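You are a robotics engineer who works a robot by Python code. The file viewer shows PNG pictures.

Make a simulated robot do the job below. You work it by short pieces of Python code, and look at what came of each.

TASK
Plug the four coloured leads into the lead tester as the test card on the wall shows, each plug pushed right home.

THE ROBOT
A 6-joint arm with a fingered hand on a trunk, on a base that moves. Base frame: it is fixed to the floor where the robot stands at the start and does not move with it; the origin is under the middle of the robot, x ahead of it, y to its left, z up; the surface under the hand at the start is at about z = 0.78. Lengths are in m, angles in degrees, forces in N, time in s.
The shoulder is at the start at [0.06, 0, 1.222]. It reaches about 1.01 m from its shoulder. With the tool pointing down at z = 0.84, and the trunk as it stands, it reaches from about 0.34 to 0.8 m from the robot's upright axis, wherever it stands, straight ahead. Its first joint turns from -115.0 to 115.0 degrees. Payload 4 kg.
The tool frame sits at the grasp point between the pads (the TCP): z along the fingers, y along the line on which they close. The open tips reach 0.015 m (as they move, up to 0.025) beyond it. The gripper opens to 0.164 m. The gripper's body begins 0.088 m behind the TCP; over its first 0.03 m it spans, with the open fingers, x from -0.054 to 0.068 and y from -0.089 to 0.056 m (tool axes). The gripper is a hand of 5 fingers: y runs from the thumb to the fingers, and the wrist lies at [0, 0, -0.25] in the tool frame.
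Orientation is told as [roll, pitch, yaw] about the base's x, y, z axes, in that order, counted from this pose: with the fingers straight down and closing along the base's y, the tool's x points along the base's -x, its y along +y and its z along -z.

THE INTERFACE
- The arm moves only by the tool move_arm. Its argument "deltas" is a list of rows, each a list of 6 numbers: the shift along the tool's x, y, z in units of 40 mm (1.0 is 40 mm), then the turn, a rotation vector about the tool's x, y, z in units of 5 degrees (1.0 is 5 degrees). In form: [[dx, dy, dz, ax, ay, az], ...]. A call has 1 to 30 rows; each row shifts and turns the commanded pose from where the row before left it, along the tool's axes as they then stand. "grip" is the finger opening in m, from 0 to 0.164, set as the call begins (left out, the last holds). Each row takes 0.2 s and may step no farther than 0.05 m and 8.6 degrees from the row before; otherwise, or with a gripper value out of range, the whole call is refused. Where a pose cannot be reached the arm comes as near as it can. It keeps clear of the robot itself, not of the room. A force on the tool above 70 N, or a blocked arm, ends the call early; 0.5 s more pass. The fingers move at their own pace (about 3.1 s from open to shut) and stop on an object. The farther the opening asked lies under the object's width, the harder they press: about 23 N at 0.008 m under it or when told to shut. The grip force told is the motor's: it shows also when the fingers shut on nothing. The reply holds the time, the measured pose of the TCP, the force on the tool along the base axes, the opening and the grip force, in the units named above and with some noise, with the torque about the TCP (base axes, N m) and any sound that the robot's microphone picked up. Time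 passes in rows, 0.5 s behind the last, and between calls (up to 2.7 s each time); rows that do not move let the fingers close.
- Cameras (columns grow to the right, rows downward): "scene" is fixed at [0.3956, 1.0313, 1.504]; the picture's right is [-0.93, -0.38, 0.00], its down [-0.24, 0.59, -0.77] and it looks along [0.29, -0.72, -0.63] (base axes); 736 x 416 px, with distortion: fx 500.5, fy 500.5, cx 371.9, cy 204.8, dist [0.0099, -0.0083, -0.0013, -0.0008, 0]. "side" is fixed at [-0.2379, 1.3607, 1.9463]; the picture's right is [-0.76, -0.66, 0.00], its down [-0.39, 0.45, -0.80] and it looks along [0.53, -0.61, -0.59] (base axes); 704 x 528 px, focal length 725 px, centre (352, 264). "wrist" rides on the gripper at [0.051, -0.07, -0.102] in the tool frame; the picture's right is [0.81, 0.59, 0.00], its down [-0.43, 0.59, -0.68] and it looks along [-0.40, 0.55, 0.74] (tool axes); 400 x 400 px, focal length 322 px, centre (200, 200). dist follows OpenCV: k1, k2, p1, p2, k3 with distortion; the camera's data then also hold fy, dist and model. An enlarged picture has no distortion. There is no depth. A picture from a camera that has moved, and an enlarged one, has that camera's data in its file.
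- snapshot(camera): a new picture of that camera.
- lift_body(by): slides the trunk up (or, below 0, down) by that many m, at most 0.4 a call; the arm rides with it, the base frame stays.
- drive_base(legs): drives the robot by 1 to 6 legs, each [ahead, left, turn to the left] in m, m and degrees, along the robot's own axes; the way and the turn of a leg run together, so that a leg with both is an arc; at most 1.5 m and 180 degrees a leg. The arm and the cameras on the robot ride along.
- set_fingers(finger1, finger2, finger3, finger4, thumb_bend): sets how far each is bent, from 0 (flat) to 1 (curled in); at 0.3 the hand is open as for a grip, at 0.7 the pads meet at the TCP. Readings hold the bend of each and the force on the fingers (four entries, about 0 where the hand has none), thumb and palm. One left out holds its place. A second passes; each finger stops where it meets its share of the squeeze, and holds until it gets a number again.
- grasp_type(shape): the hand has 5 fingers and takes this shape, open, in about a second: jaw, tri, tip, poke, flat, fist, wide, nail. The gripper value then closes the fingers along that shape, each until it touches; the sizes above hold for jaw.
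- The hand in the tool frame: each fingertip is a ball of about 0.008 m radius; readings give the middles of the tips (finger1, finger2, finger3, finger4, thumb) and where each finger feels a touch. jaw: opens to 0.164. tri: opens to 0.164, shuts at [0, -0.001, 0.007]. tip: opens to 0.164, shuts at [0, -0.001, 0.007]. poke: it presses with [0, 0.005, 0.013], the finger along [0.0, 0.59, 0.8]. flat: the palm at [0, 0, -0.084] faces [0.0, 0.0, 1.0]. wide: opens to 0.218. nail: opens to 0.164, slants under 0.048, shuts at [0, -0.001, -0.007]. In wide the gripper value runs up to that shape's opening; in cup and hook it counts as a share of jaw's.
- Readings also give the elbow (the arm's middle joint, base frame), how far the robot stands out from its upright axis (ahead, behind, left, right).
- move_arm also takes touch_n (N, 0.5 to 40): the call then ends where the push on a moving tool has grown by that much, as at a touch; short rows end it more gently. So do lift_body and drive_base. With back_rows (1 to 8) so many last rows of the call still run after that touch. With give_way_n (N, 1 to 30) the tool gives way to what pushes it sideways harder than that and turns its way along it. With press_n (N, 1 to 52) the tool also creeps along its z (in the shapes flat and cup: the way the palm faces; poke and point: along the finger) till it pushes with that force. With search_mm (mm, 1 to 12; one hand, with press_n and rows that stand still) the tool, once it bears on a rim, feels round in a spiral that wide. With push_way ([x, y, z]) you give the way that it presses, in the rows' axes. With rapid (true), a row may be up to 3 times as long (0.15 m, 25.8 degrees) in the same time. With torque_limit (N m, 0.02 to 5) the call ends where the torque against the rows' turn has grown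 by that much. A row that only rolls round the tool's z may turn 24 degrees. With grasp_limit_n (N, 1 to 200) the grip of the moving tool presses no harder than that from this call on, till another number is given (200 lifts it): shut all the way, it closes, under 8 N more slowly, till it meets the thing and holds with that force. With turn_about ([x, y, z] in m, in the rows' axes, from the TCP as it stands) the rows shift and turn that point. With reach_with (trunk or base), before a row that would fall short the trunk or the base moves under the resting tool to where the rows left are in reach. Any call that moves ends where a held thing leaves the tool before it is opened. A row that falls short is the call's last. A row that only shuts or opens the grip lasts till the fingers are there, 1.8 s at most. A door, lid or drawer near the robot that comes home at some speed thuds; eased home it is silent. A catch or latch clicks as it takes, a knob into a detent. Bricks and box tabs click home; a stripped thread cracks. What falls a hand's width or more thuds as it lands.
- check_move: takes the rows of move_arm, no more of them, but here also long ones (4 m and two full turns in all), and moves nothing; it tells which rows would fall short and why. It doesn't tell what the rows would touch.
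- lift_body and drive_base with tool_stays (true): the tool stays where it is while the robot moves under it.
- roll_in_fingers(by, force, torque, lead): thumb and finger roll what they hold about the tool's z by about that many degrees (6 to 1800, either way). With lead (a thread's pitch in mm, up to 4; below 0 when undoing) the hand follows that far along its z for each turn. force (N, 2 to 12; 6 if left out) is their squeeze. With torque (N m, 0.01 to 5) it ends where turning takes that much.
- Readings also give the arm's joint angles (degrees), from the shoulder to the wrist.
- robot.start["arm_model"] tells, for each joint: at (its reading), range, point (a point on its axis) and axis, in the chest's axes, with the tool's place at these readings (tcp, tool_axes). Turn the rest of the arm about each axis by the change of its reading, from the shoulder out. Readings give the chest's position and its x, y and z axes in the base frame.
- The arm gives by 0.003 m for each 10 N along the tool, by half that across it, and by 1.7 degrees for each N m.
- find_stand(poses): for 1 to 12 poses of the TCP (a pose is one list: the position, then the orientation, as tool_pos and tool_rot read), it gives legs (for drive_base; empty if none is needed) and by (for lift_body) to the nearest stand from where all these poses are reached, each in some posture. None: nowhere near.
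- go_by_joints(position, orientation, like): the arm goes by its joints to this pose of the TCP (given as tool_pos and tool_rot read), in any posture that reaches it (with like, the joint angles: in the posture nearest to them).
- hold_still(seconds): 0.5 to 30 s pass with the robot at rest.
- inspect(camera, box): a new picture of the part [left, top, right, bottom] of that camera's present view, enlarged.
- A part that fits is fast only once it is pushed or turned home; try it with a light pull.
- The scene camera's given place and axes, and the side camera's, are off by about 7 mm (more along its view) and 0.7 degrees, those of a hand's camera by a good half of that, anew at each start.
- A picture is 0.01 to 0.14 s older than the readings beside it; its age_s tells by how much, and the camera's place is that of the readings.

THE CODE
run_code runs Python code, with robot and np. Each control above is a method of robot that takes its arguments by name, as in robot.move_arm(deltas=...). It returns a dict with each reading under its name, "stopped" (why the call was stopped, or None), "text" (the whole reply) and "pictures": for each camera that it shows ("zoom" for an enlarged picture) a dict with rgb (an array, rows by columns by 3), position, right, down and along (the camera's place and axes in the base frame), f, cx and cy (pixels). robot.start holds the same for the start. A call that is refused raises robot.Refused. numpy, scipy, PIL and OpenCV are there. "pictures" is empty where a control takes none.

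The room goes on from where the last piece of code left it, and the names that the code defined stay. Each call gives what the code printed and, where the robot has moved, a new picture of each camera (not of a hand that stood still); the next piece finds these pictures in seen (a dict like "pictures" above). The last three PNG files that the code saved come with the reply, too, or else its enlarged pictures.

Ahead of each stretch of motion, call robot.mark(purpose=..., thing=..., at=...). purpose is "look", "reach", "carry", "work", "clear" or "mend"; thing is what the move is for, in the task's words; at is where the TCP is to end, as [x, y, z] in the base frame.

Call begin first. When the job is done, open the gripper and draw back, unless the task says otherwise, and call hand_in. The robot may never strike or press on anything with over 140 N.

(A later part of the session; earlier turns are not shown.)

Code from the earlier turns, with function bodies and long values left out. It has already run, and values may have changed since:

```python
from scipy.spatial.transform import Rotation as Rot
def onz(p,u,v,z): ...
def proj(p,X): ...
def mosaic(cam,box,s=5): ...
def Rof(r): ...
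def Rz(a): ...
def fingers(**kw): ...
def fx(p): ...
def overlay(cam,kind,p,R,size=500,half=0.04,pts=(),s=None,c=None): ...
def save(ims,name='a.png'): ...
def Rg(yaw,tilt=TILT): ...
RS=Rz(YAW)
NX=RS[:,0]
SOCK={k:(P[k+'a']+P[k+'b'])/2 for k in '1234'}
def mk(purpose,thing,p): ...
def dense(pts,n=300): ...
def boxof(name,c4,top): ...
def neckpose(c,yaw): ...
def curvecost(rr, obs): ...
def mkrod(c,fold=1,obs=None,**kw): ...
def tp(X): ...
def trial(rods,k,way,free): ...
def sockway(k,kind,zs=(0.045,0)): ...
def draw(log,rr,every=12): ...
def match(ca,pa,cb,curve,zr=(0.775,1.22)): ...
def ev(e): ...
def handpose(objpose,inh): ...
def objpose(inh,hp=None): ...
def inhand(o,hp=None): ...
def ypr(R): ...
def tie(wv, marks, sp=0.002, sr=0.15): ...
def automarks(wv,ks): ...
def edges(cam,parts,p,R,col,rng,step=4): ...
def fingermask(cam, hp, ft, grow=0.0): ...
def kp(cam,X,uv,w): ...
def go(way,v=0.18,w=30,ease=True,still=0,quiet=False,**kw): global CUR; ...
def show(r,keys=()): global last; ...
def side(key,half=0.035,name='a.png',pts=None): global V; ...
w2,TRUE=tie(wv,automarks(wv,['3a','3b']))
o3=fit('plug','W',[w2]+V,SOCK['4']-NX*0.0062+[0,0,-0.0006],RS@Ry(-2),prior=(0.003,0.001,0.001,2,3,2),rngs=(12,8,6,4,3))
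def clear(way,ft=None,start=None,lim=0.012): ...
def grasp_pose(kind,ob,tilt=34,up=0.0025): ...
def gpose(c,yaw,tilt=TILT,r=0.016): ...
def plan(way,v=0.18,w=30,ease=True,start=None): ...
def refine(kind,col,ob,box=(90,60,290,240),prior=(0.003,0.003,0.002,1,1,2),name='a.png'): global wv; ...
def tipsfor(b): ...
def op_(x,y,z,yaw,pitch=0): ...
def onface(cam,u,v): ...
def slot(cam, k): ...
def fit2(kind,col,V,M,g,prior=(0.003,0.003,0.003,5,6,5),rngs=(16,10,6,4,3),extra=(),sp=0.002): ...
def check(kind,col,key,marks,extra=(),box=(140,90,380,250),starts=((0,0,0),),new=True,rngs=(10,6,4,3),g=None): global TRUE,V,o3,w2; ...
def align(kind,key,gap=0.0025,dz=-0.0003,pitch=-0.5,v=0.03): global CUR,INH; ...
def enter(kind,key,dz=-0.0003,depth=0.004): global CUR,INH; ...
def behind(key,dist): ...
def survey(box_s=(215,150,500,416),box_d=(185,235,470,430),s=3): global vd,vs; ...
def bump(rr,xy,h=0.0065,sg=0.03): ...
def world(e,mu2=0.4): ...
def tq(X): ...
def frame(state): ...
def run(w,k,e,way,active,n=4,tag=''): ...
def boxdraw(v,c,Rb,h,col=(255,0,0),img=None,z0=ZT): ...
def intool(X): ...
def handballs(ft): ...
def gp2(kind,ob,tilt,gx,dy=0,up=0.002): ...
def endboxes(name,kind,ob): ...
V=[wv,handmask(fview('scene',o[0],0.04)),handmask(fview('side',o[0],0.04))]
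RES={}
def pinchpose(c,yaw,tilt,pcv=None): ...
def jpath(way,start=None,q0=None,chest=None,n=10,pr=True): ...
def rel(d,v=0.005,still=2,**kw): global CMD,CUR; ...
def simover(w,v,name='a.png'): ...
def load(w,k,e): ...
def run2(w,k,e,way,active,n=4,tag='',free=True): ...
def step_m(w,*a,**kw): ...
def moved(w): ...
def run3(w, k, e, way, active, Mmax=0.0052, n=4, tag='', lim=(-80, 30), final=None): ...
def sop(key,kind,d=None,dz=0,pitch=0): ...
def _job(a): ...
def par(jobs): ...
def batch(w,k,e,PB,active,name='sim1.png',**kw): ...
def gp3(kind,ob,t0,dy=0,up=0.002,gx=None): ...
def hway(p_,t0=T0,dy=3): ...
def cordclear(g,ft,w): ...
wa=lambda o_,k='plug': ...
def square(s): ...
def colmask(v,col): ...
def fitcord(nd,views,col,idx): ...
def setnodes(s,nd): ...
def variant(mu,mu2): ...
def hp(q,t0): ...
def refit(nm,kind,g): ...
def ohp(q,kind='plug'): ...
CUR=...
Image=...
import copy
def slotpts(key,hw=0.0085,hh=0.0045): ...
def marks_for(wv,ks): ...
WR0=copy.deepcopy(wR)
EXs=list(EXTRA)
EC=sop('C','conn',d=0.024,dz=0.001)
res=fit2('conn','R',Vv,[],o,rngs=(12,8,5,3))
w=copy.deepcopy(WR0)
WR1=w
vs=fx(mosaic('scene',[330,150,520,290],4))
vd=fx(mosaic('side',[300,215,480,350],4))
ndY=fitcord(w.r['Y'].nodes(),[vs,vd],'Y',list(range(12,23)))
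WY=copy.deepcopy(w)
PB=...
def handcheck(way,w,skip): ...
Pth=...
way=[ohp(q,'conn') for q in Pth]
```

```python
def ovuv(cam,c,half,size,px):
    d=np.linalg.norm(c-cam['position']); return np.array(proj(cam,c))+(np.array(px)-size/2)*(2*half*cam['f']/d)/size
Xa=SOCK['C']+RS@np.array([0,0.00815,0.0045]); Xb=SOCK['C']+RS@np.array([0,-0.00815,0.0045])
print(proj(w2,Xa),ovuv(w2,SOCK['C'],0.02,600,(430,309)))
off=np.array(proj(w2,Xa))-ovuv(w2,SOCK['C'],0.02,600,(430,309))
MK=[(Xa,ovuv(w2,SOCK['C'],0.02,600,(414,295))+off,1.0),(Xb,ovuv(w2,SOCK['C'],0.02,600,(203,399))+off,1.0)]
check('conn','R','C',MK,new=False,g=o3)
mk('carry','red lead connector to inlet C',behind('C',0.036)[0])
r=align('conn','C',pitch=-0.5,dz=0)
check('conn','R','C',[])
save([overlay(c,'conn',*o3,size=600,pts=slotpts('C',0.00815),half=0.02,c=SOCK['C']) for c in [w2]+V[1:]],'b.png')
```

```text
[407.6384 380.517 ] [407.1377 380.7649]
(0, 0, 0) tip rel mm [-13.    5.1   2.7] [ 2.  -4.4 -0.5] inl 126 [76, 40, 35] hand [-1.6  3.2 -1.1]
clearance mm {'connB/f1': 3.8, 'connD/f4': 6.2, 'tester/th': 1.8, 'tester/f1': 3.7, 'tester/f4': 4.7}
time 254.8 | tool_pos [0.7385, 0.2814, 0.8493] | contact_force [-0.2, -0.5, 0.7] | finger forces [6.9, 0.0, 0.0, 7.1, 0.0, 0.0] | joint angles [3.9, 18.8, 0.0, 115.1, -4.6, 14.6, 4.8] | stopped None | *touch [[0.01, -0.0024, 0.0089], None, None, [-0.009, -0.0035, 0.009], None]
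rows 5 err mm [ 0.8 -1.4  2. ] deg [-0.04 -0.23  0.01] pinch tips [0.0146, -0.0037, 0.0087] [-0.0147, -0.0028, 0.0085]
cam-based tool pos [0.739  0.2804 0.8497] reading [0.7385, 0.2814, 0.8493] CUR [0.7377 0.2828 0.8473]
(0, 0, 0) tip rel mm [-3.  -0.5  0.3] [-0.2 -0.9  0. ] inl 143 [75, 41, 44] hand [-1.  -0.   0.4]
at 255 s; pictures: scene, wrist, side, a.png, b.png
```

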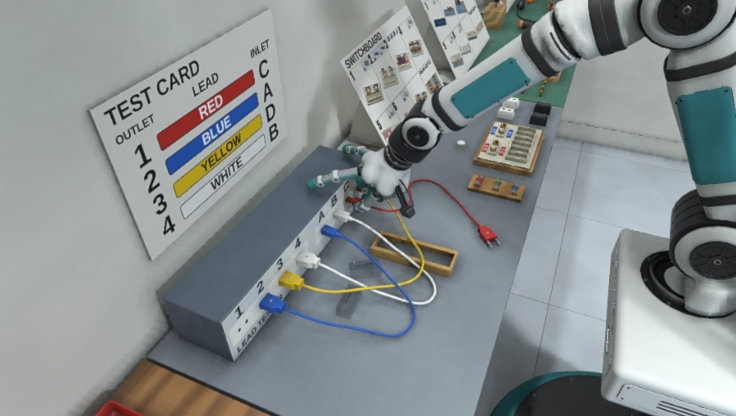

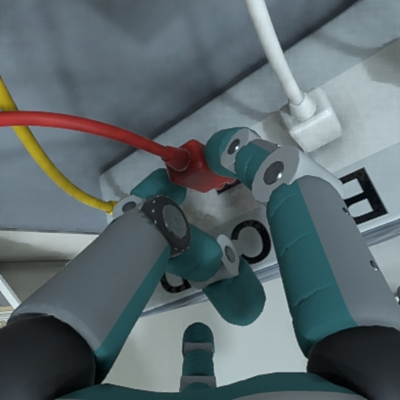

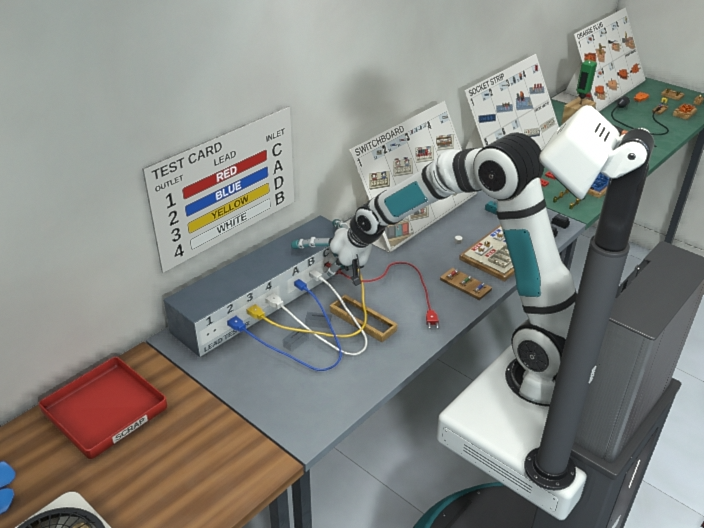

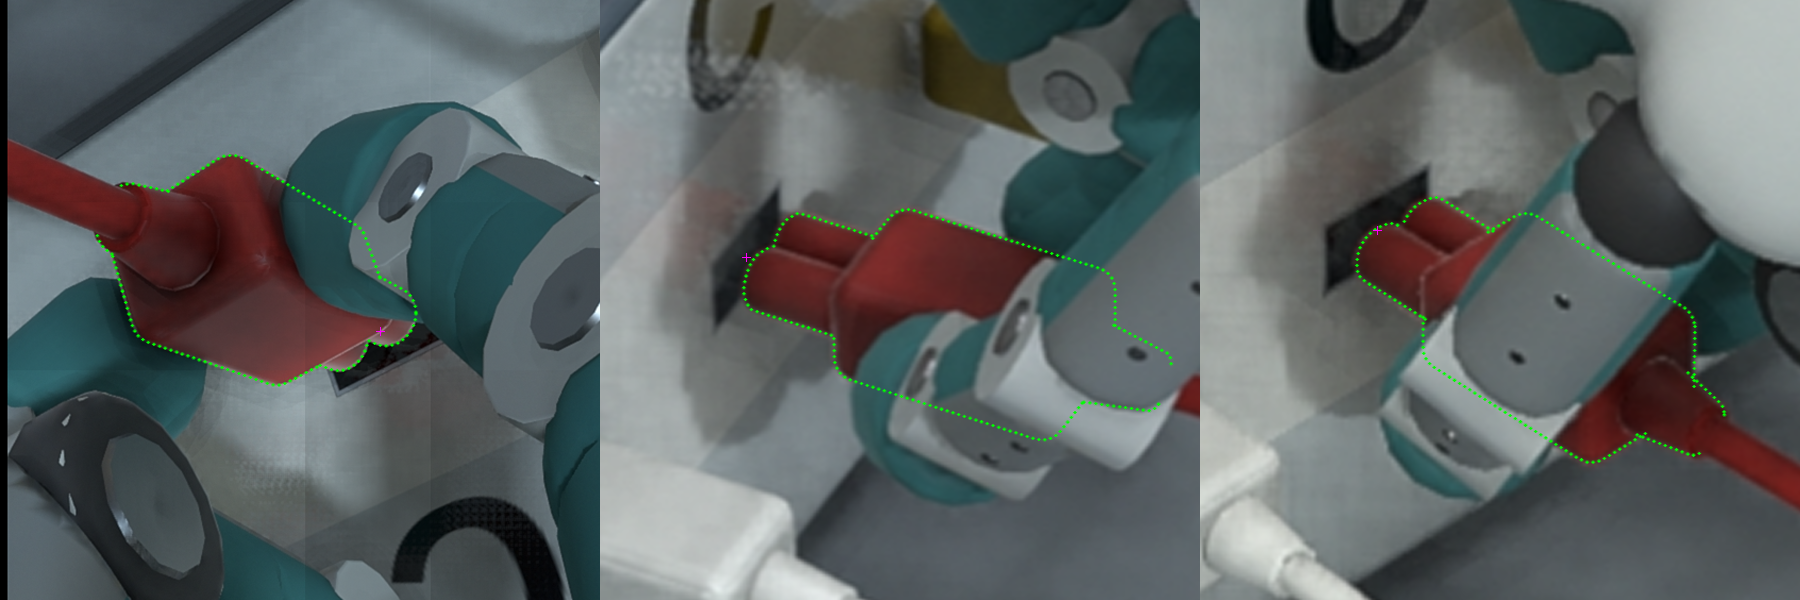

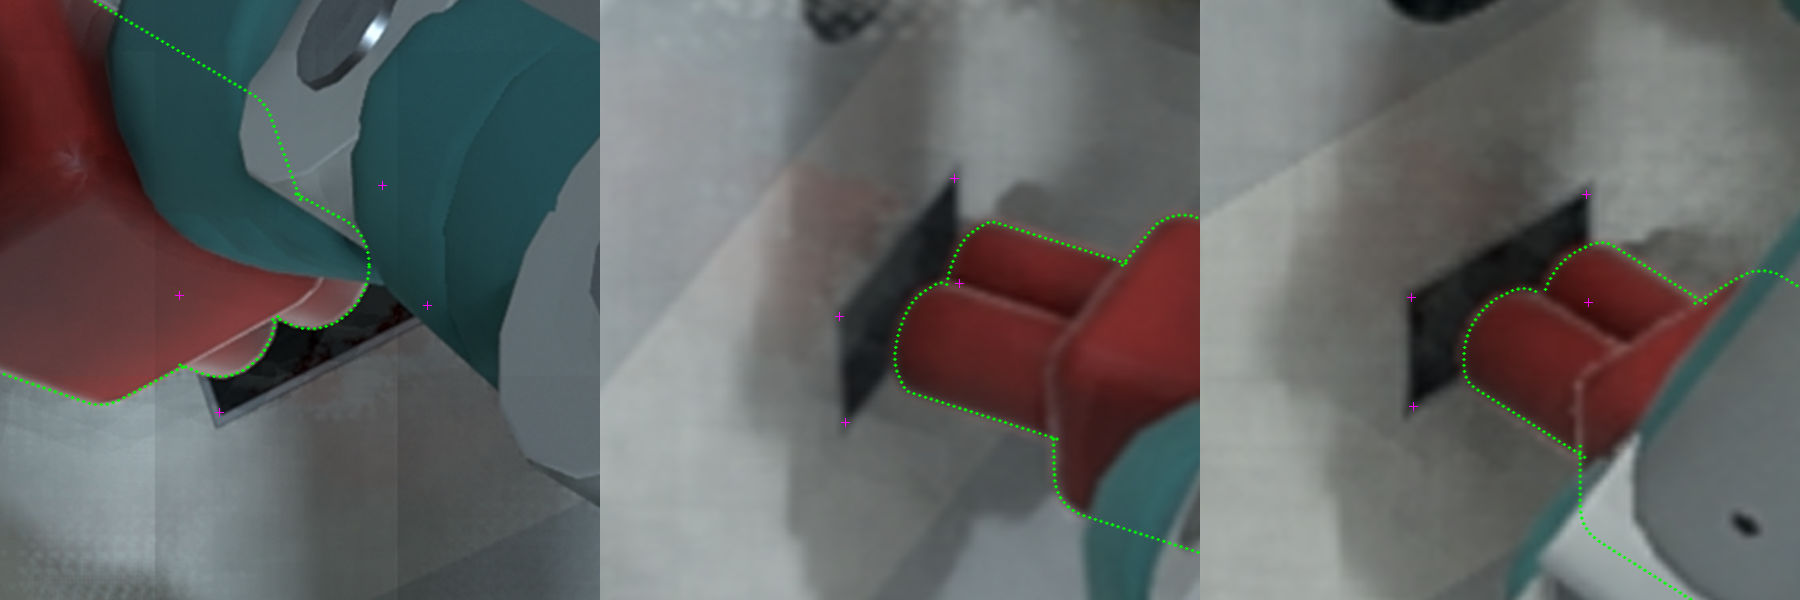

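```python
mk('work','push red connector into inlet C',CUR[0]+NX*0.016)
r=enter('conn','C',dz=0,depth=0.0085)
side('C')
```

```text
time 256.5 | tool_pos [0.7457, 0.2811, 0.8486] | contact_force [-1.3, 0.1, -0.6] | finger forces [6.8, 0.1, 0.0, 7.1, 0.0, 0.0] | joint angles [3.7, 19.7, 0.0, 113.6, -4.9, 15.3, 5.2] | stopped stopped in row 6: the force on the tool changed by as much as was asked; the commanded pose now lies on the row's line, as far along as the tool got | *touch [[0.0093, -0.0033, 0.0101], None, None, [-0.0107, -0.0045, 0.0099], None]
rows 6 err mm [-2.6 -1.6  1.3] deg [-0.13 -0.11  0.11] pinch tips [0.0152, -0.0041, 0.0084] [-0.0147, -0.0028, 0.0085]
cam-based tool pos [0.7459 0.2815 0.8504] reading [0.7457, 0.2811, 0.8486] CUR [0.744  0.2825 0.8469]
at 257 s; pictures: scene, wrist, side, a.png, b.png
```

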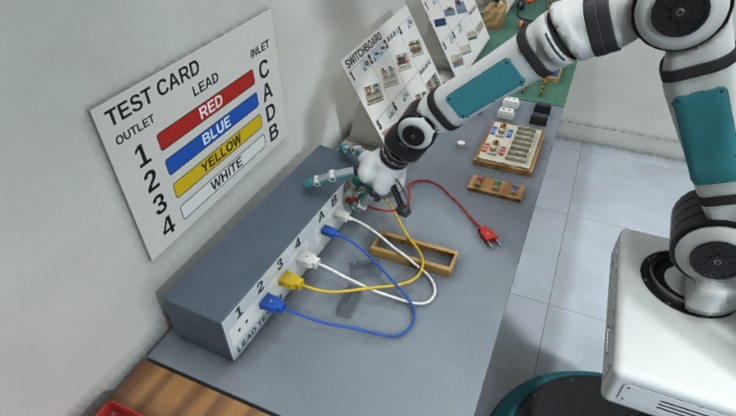

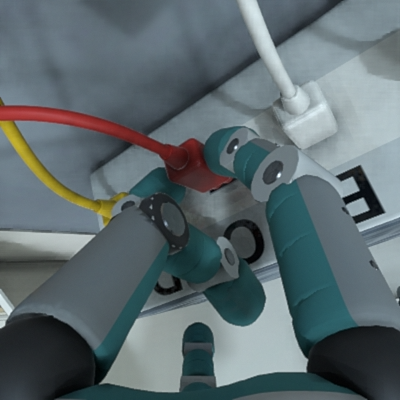

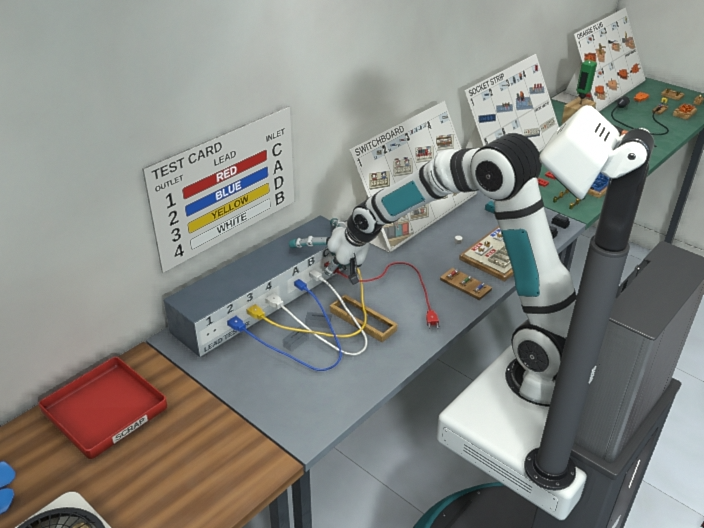

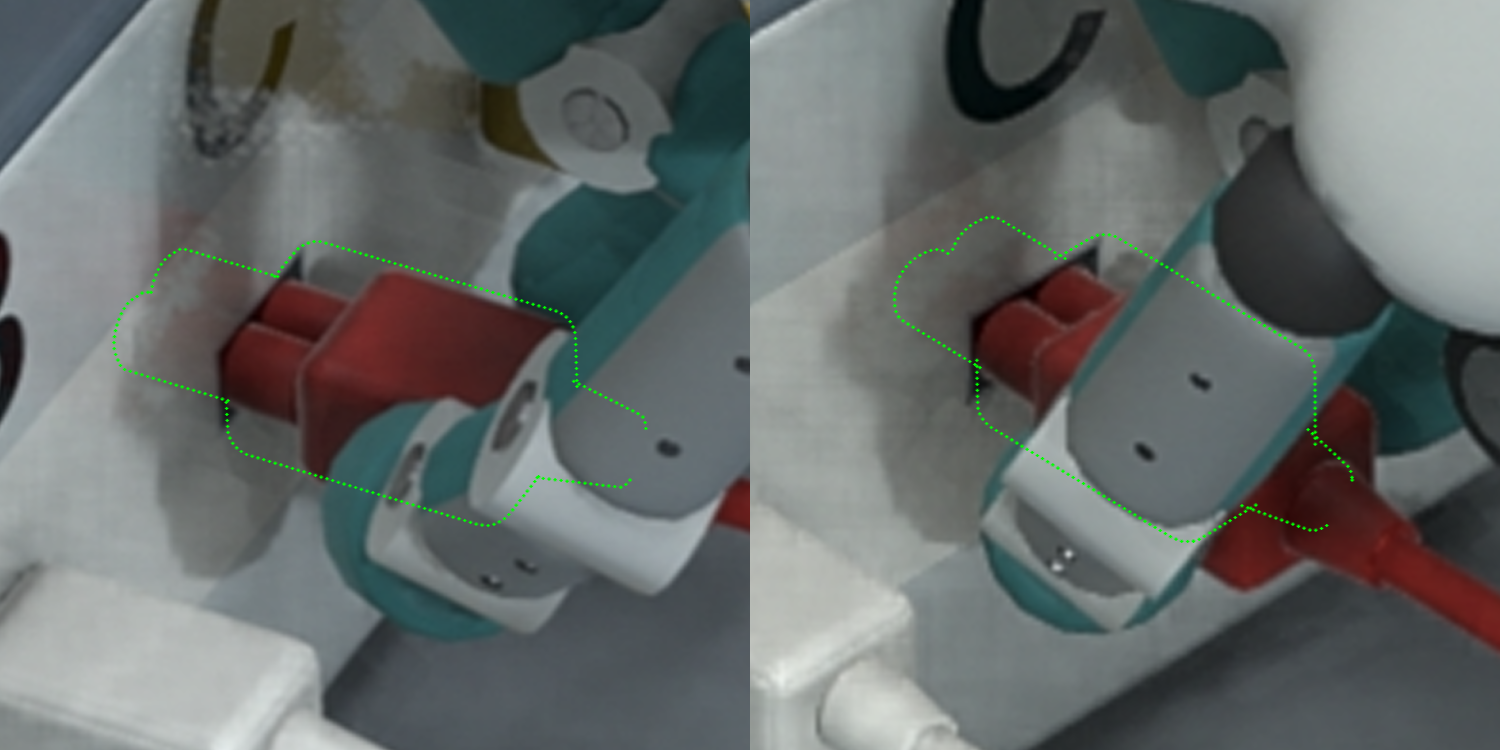

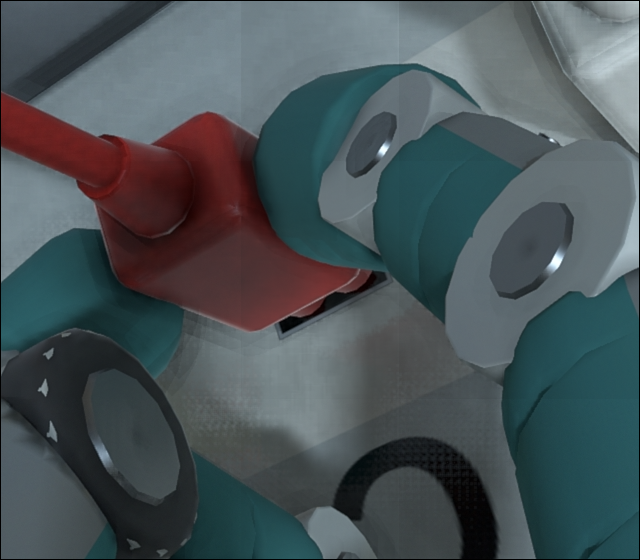

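```python
CMD=[CUR[0].copy(),CUR[1]]
r=rel([0.013,0,0.002],v=0.010,touch_n=14)
side('C')
for b in (0.616,0.63,0.64):
    pa=(np.array(r['tool_pos'])-[0,0,0.002],CUR[1]); R_=Rg(-3.1,33); c=SOCK['C']-NX*0.044+[0,0,-0.0003]; g=(c-R_@np.array([0,-0.0035,0.0095]),R_)
    clear([g],ft=tipsfor([b,0,0,b,1]),start=pa,lim=0.008)
```

```text
time 258.5 | tool_pos [0.7583, 0.2819, 0.8521] | contact_force [-6.4, -1.2, 1.5] | finger forces [7.1, 0.0, 0.0, 7.9, 0.1, 0.0] | joint angles [3.6, 21.1, 0.0, 111.0, -4.9, 16.8, 5.3] | stopped None | *mean force [-5.9, -0.28, 1.5] | *touch [[0.0092, -0.0048, 0.0093], None, None, [-0.0105, -0.0062, 0.0092], None]
rows 9 err mm [1.4 0.1 3.2] deg [-0.1   0.19  0.11] pinch tips [0.0144, -0.0052, 0.0089] [-0.0153, -0.0059, 0.0096]
[] F socket axes [-5.9 -0.6  1.5]
cam-based tool pos [0.7555 0.2817 0.8515] reading [0.7583, 0.2819, 0.8521] CUR [0.7569 0.2818 0.8489]
clearance mm {'connB/f1': -3.5, 'connD/f4': -1.4}
clearance mm {'connB/f1': -1.5, 'connD/f4': 0.7}
clearance mm {'connB/f1': 0.1, 'connD/f4': 2.3}
at 259 s; pictures: scene, wrist, side, a.png, b.png
```

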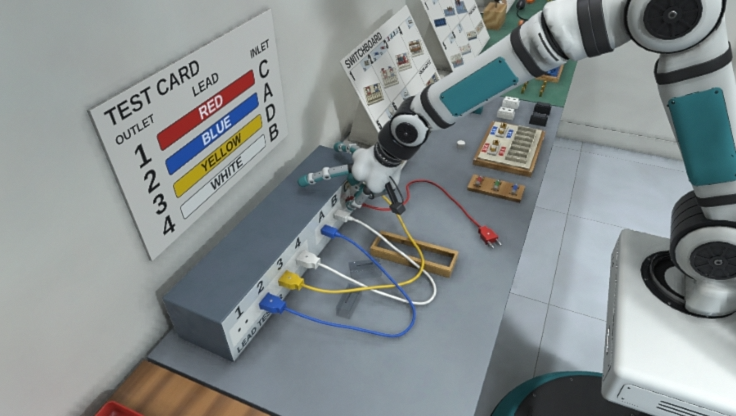

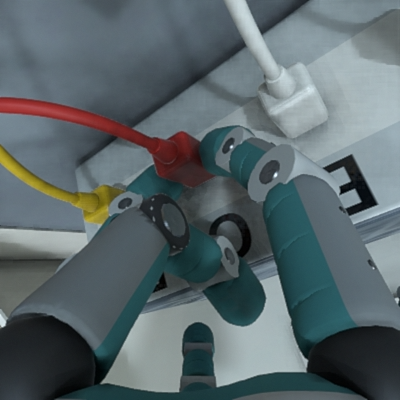

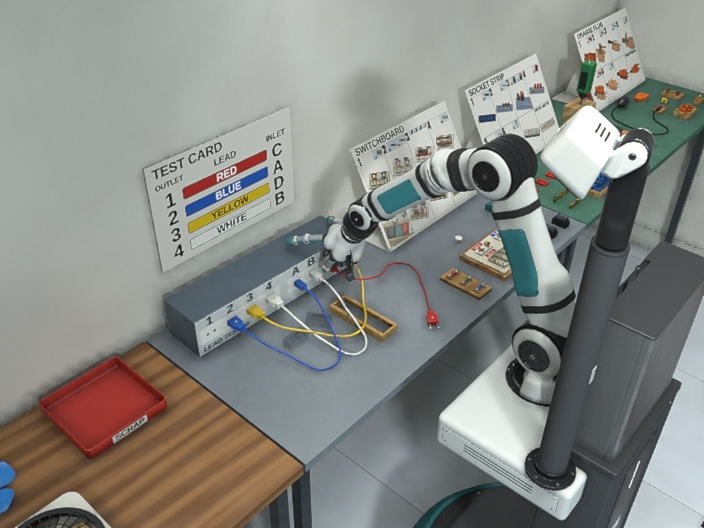

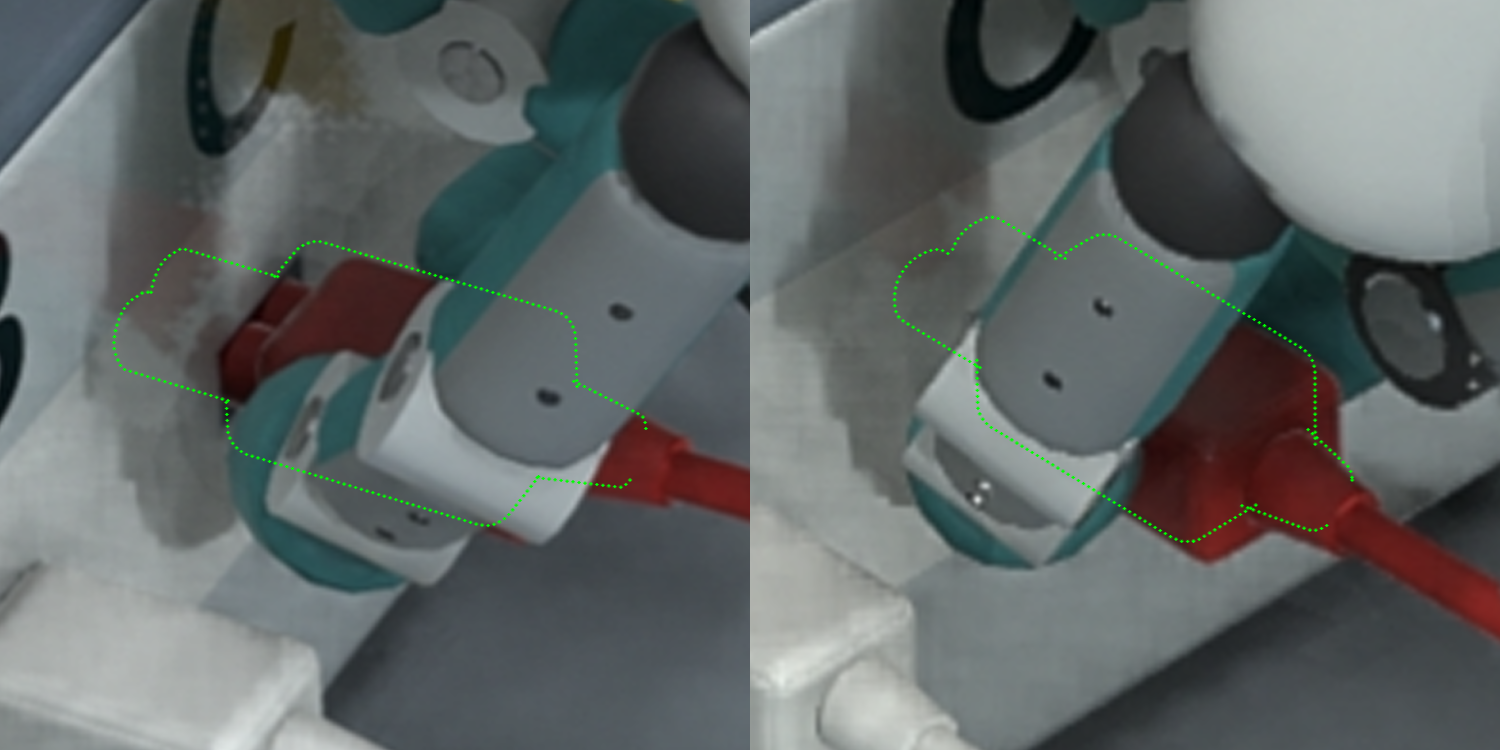

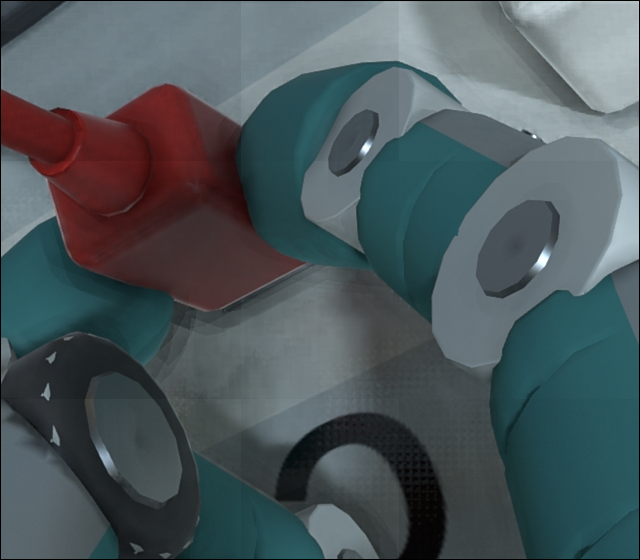

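```python
r=fingers(finger1=0.628,finger4=0.628)
CUR[0]=np.array(r['tool_pos'])-[0.0005,-0.0005,0.002]
R_=Rg(-3.1,33); c=SOCK['C']-NX*0.0435+[0,0,0.0005]; g=(c-R_@np.array([0,-0.0035,0.0095]),R_)
print(g[0],CUR[0])
r=go([g],v=0.045,w=12)
r=fingers(finger1=0.70,finger4=0.70)
side('C')
```

```text
time 259.8 | tool_pos [0.7607, 0.2811, 0.8524] | contact_force [-0.2, -1.1, 0.8] | opening 0.049 | gripper_force 0.9 | bend [0.61, 0.02, 0.04, 0.62, 1.0] | finger forces [1.4, 0.0, 0.0, 0.0, 0.0, 0.0] | fingertips [[0.0251, -0.007, 0.0072], [0.0693, 0.0952, -0.0112], [-0.0683, 0.0952, -0.0102], [-0.0223, -0.0082, 0.0061], [0.0003, 0.0274, -0.0409]] | stopped None | *mean force [-1.34, -0.55, 0.57] | *touch [[0.0411, -0.0147, 0.0011], None, None, None, None]
[0.7299 0.2824 0.8442] [0.7602 0.2816 0.8504]
time 261.5 | tool_pos [0.7292, 0.2807, 0.846] | contact_force [0.0, 0.1, -1.3] | finger forces [0.0, 0.0, 0.1, 0.0, 0.1, 0.0] | joint angles [4.7, 17.6, 0.0, 118.0, 3.9, 11.6, -5.3] | stopped None
rows 6 err mm [-0.7 -1.7  1.8] deg [-0.09  0.11 -0.  ] pinch tips [0.0231, -0.0075, 0.0066] [-0.0231, -0.0086, 0.0065]
time 262.8 | tool_pos [0.7287, 0.2812, 0.8463] | contact_force [-2.8, -0.1, 1.8] | opening 0.0446 | gripper_force 1.8 | bend [0.68, 0.02, 0.04, 0.68, 1.0] | finger forces [2.1, 0.0, 0.0, 2.9, 0.1, 0.0] | fingertips [[0.0105, -0.0024, 0.008], [0.0693, 0.0952, -0.0112], [-0.0683, 0.0952, -0.0102], [-0.0096, -0.0034, 0.0079], [0.0003, 0.0285, -0.0417]] | stopped None | *mean force [-0.51, -0.26, -0.12] | *touch [[0.0043, -0.0018, 0.0109], None, None, [-0.0029, -0.0018, 0.0108], None]
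cam-based tool pos [0.7285 0.281  0.8452] reading [0.7287, 0.2812, 0.8463] CUR [0.7299 0.2824 0.8442]
at 263 s; pictures: scene, wrist, side, a.png, b.png
```

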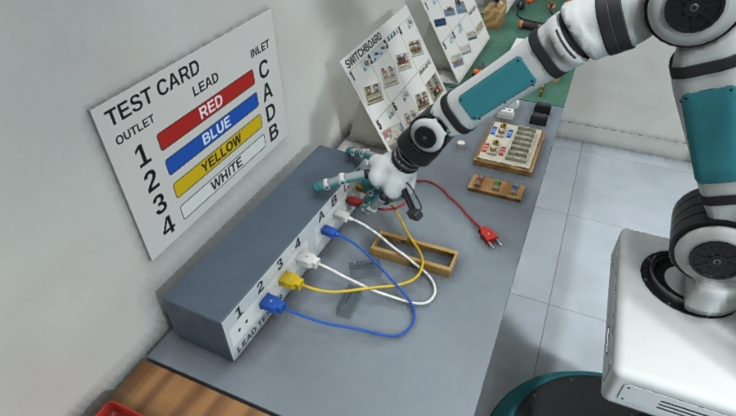

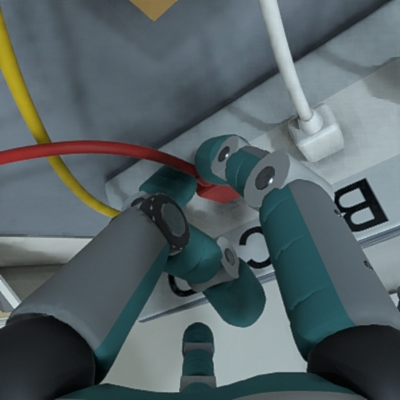

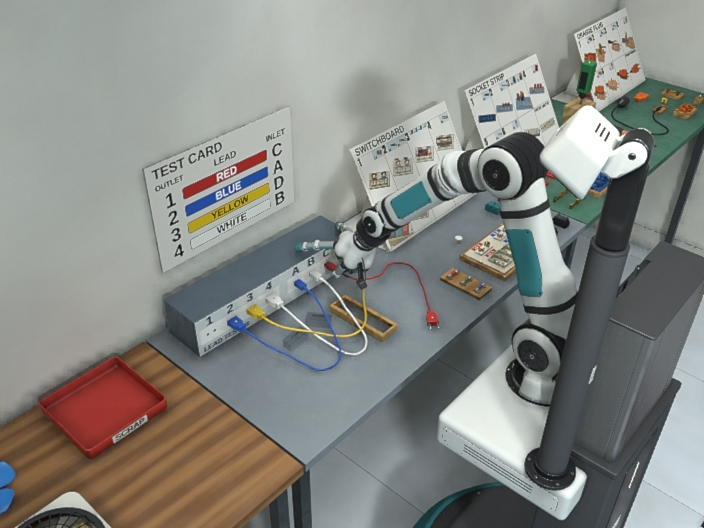

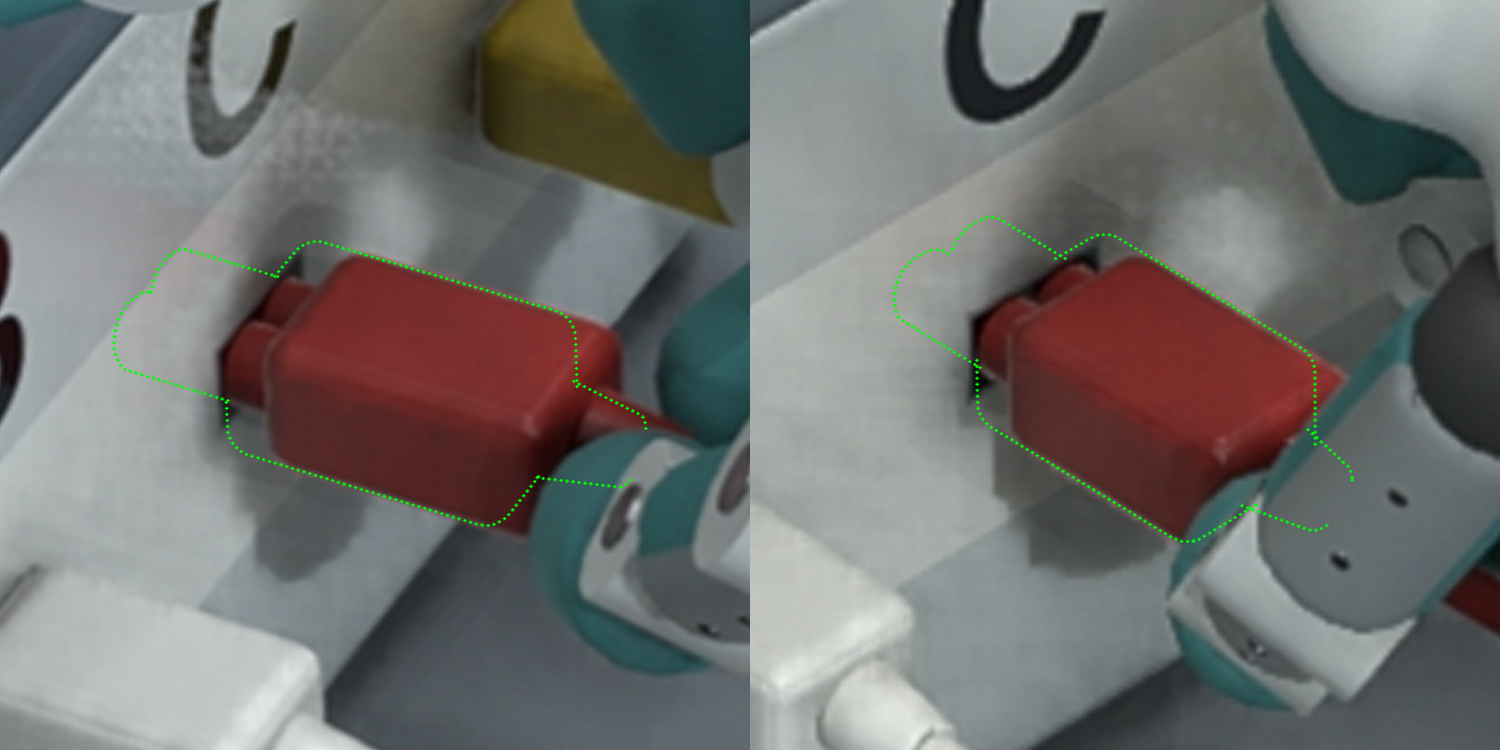

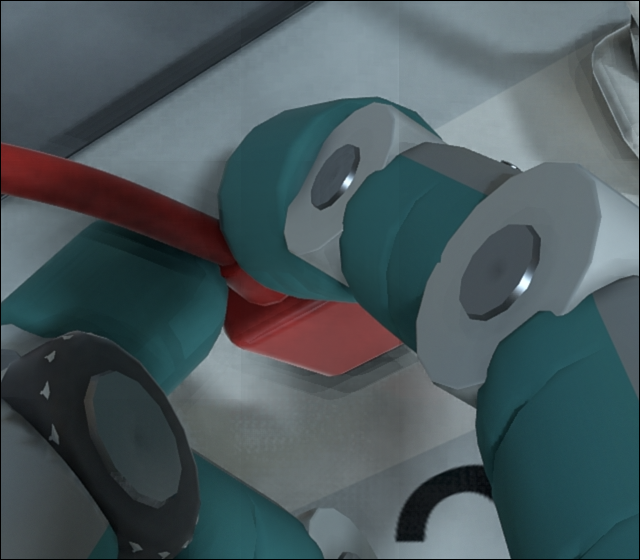

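```python
CMD=[CUR[0].copy(),CUR[1]]
mk('work','push red connector home in inlet C',CUR[0]+NX*0.0185)
r=rel([0.019,0.0004,0.0045],v=0.012,touch_n=24)
side('C')
```

```text
time 265.2 | tool_pos [0.7392, 0.2816, 0.8483] | contact_force [-19.3, -0.9, -0.3] | finger forces [13.1, 0.0, 0.1, 11.4, 0.0, 0.1] | joint angles [4.9, 19.0, 0.0, 115.2, 5.3, 13.7, -6.9] | stopped None | *mean force [-19.18, -0.47, 0.59] | *touch [[0.0095, -0.0007, 0.0118], None, None, [-0.0077, -0.0011, 0.0128], None] | *heard snap
rows 11 err mm [-9.7 -0.2 -0.4] deg [0.15 0.89 0.2 ] pinch tips [0.0113, -0.003, 0.0085] [-0.0083, -0.0041, 0.0069]
['heard: snap'] F socket axes [-19.1  -1.5   0.6]
cam-based tool pos [0.7382 0.281  0.8479] reading [0.7392, 0.2816, 0.8483] CUR [0.7489 0.2818 0.8487]
at 265 s; pictures: scene, wrist, side, a.png, b.png
```

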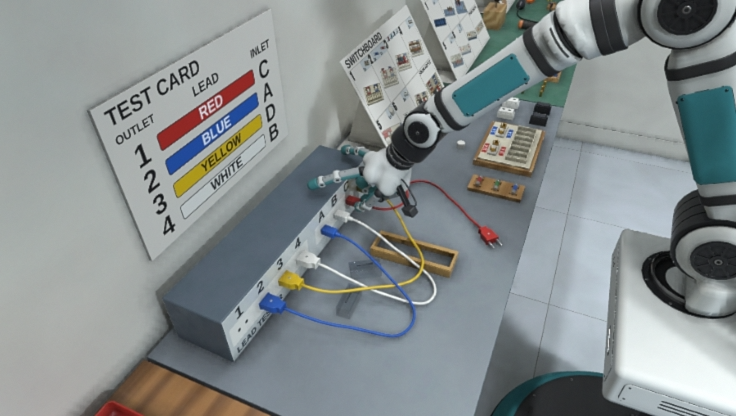

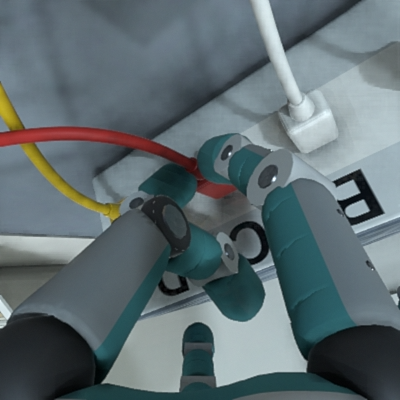

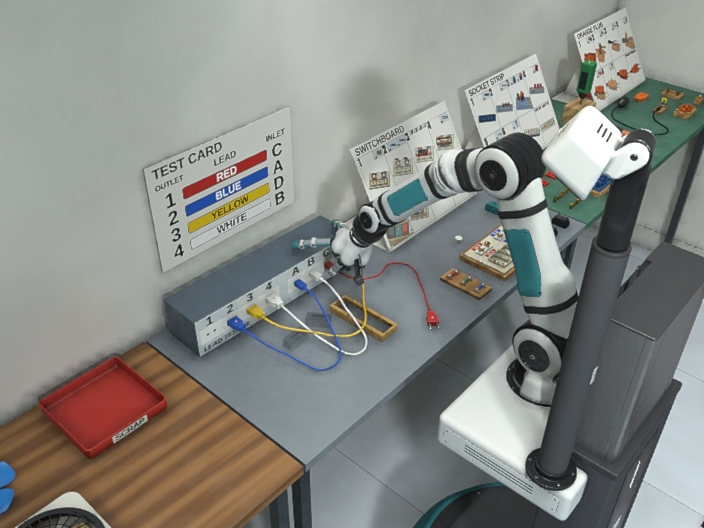

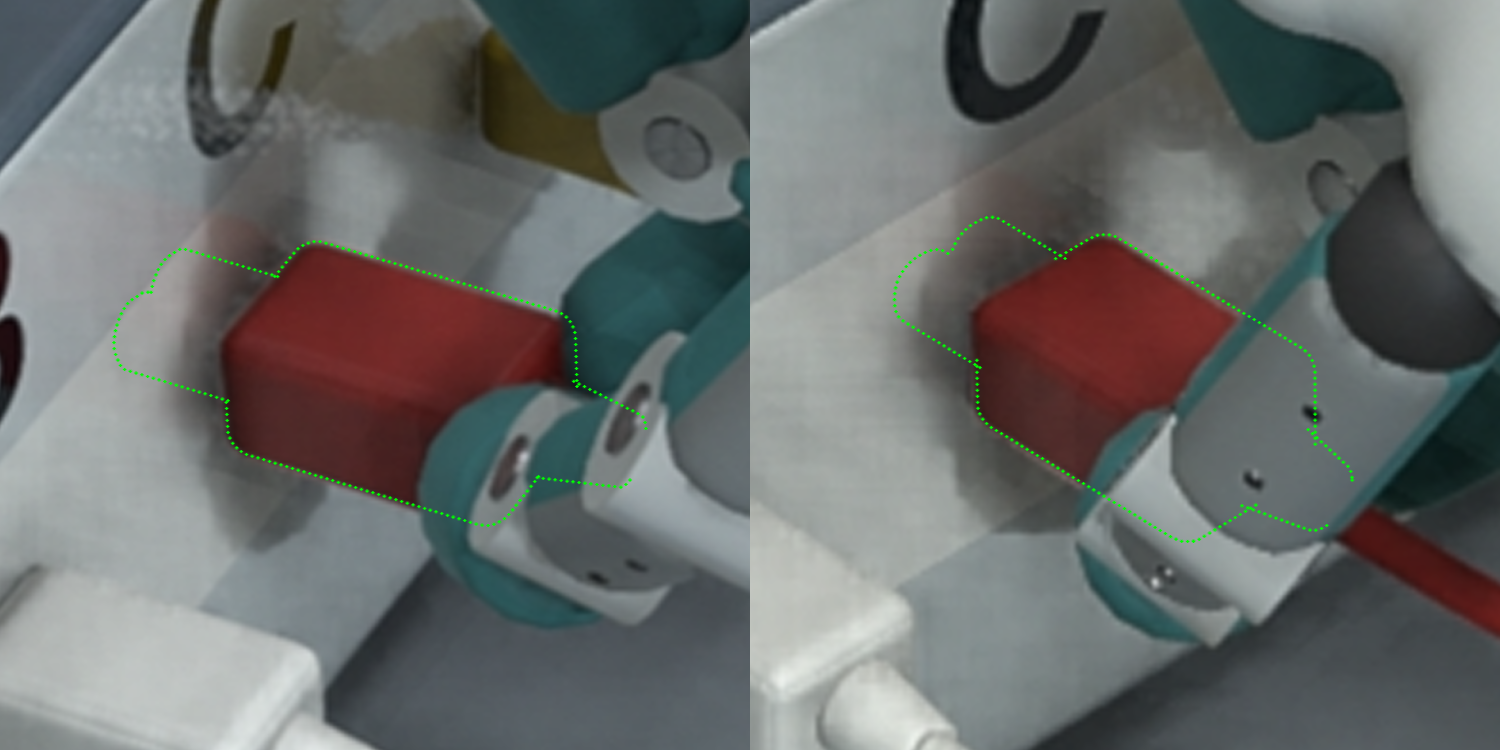

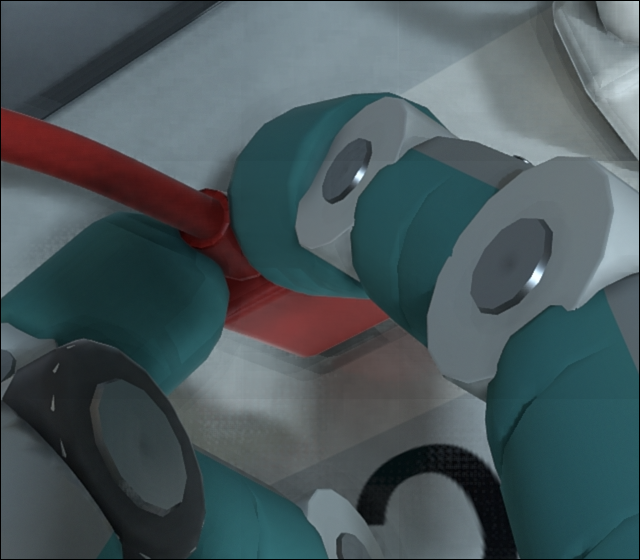

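```python
r=rel([-0.0165,0,-0.003],v=0.022,still=1)
mk('clear','red lead connector',CUR[0])
r=fingers(finger1=0.616,finger4=0.616)
side('C')
EXs+=endboxes('connC','conn',(SOCK['C'],RS))[:1]; EXTRA=list(EXs)
vd=fx(mosaic('side',[300,215,480,350],4)); 
m=colmask(vd,'R'); 
print(np.round(onz(vd,(4*(433-300),4*(321-215)),0.79),3))
```

```text
time 267.0 | tool_pos [0.7315, 0.2829, 0.8476] | contact_force [-0.3, -0.2, -0.3] | finger forces [0.4, 0.1, 0.0, 1.2, 0.1, 0.0] | joint angles [4.8, 17.7, 0.0, 117.7, 5.9, 11.8, -7.5] | stopped stopped in row 5: the held thing left the tool; the commanded pose is now the measured one | *touch [[0.0005, -0.0009, 0.009], None, None, [-0.0037, -0.0018, 0.0127], None]
rows 5 err mm [-1.   0.2  1.9] deg [0.01 0.1  0.2 ] pinch tips [0.0067, -0.0032, 0.006] [-0.0083, 0.0016, 0.0052]
[] F socket axes [-0.3 -0.2 -0.3]
time 268.4 | tool_pos [0.732, 0.2832, 0.8465] | contact_force [0.6, 0.0, 0.5] | opening 0.0505 | gripper_force 0.1 | bend [0.61, 0.02, 0.04, 0.62, 1.0] | finger forces [0.1, 0.0, 0.0, 0.0, 0.1, 0.0] | fingertips [[0.0243, -0.0078, 0.0076], [0.0693, 0.0952, -0.0112], [-0.0683, 0.0952, -0.0102], [-0.0246, -0.0073, 0.0053], [0.0001, 0.0283, -0.042]] | stopped None | *mean force [-0.41, 0.16, 0.27]
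cam-based tool pos [0.7313 0.2825 0.8471] reading [0.732, 0.2832, 0.8465] CUR [0.7325 0.2827 0.8457]
Traceback (most recent call last):
  File "code216", line 8, in <module>
    print(np.round(onz(vd,(4*(433-300),4*(321-215)),0.79),3))
                   ~~~^^^^^^^^^^^^^^^^^^^^^^^^^^^^^^^^^^^
TypeError: onz() missing 1 required positional argument: 'z'
at 268 s; pictures: scene, wrist, side, a.png, b.png
```

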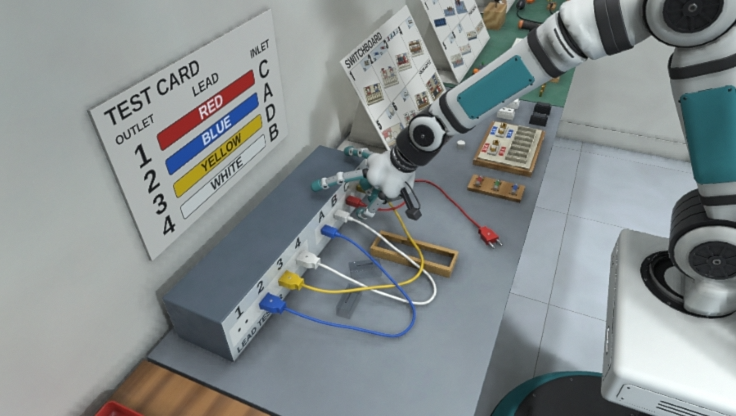

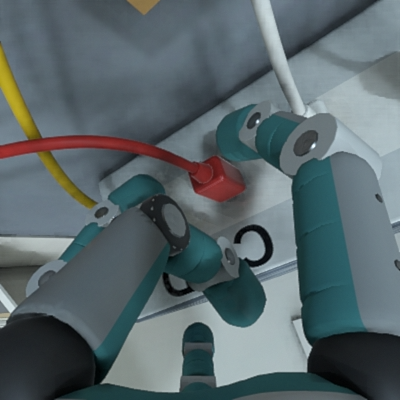

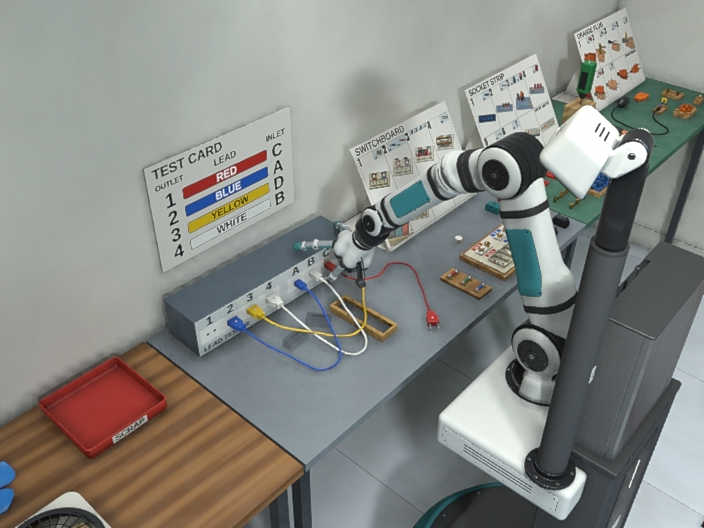

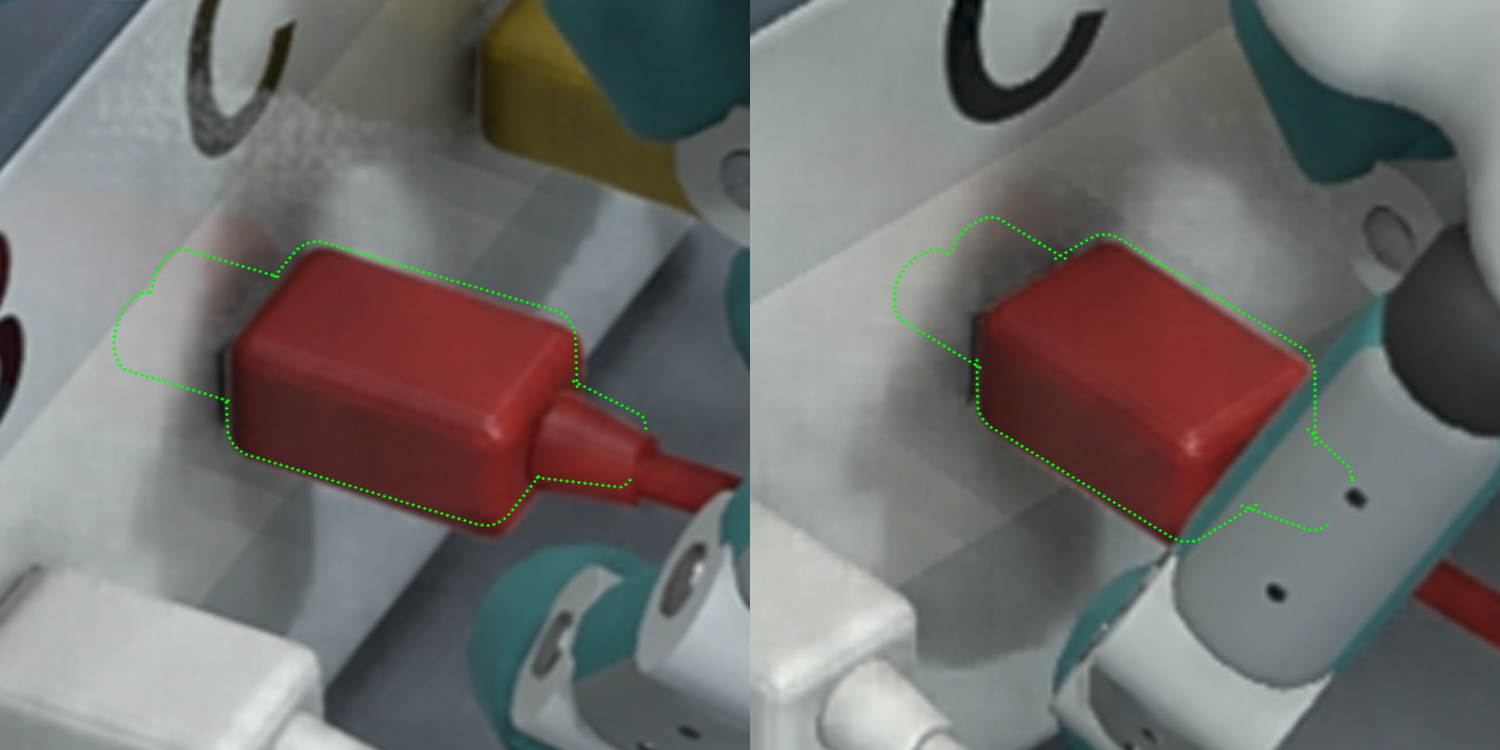

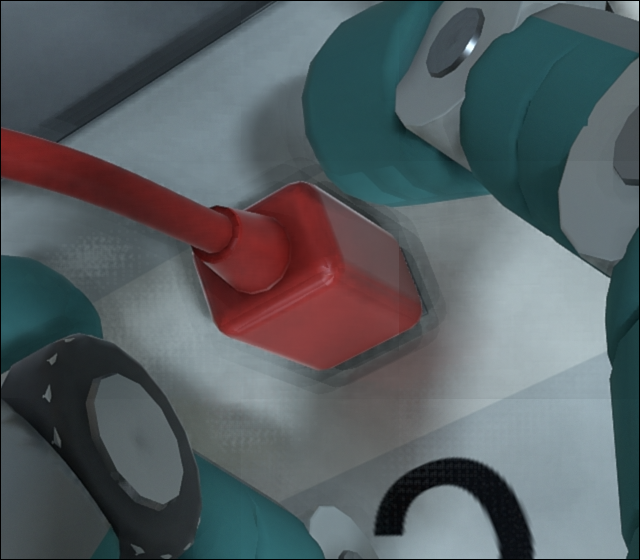

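```python
CUR=[np.array([0.7315,0.2827,0.8455]),Rof(last)]
print(np.round(onz(vd,4*(433-300),4*(321-215),0.79),3))
c0=onz(vd,4*(433-300),4*(319-215),0.79)
g=op_(c0[0]-0.011,c0[1]+0.013,0.7865,130)
im=refit('Rp','plug',g); Image.fromarray(im).save('c.png')
w=copy.deepcopy(RES['a']); simover(w,vd,'b.png')
print({k:list(r_.hold.keys()) for k,r_ in w.r.items()})
```

```text
[0.469 0.235 0.79 ]
plug R p [0.4648 0.2389 0.7859] ypr [137.04   0.96   0.33] n [129, 105] med 0.37
plug R p [0.4648 0.2389 0.7858] ypr [137.09   1.03   0.25] n [130, 106] med 0.37
{'W': ['plug', 'conn'], 'Y': ['conn', 'plug'], 'B': ['plug', 'conn'], 'R': ['conn']}
at 268 s; pictures: c.png, b.png
```

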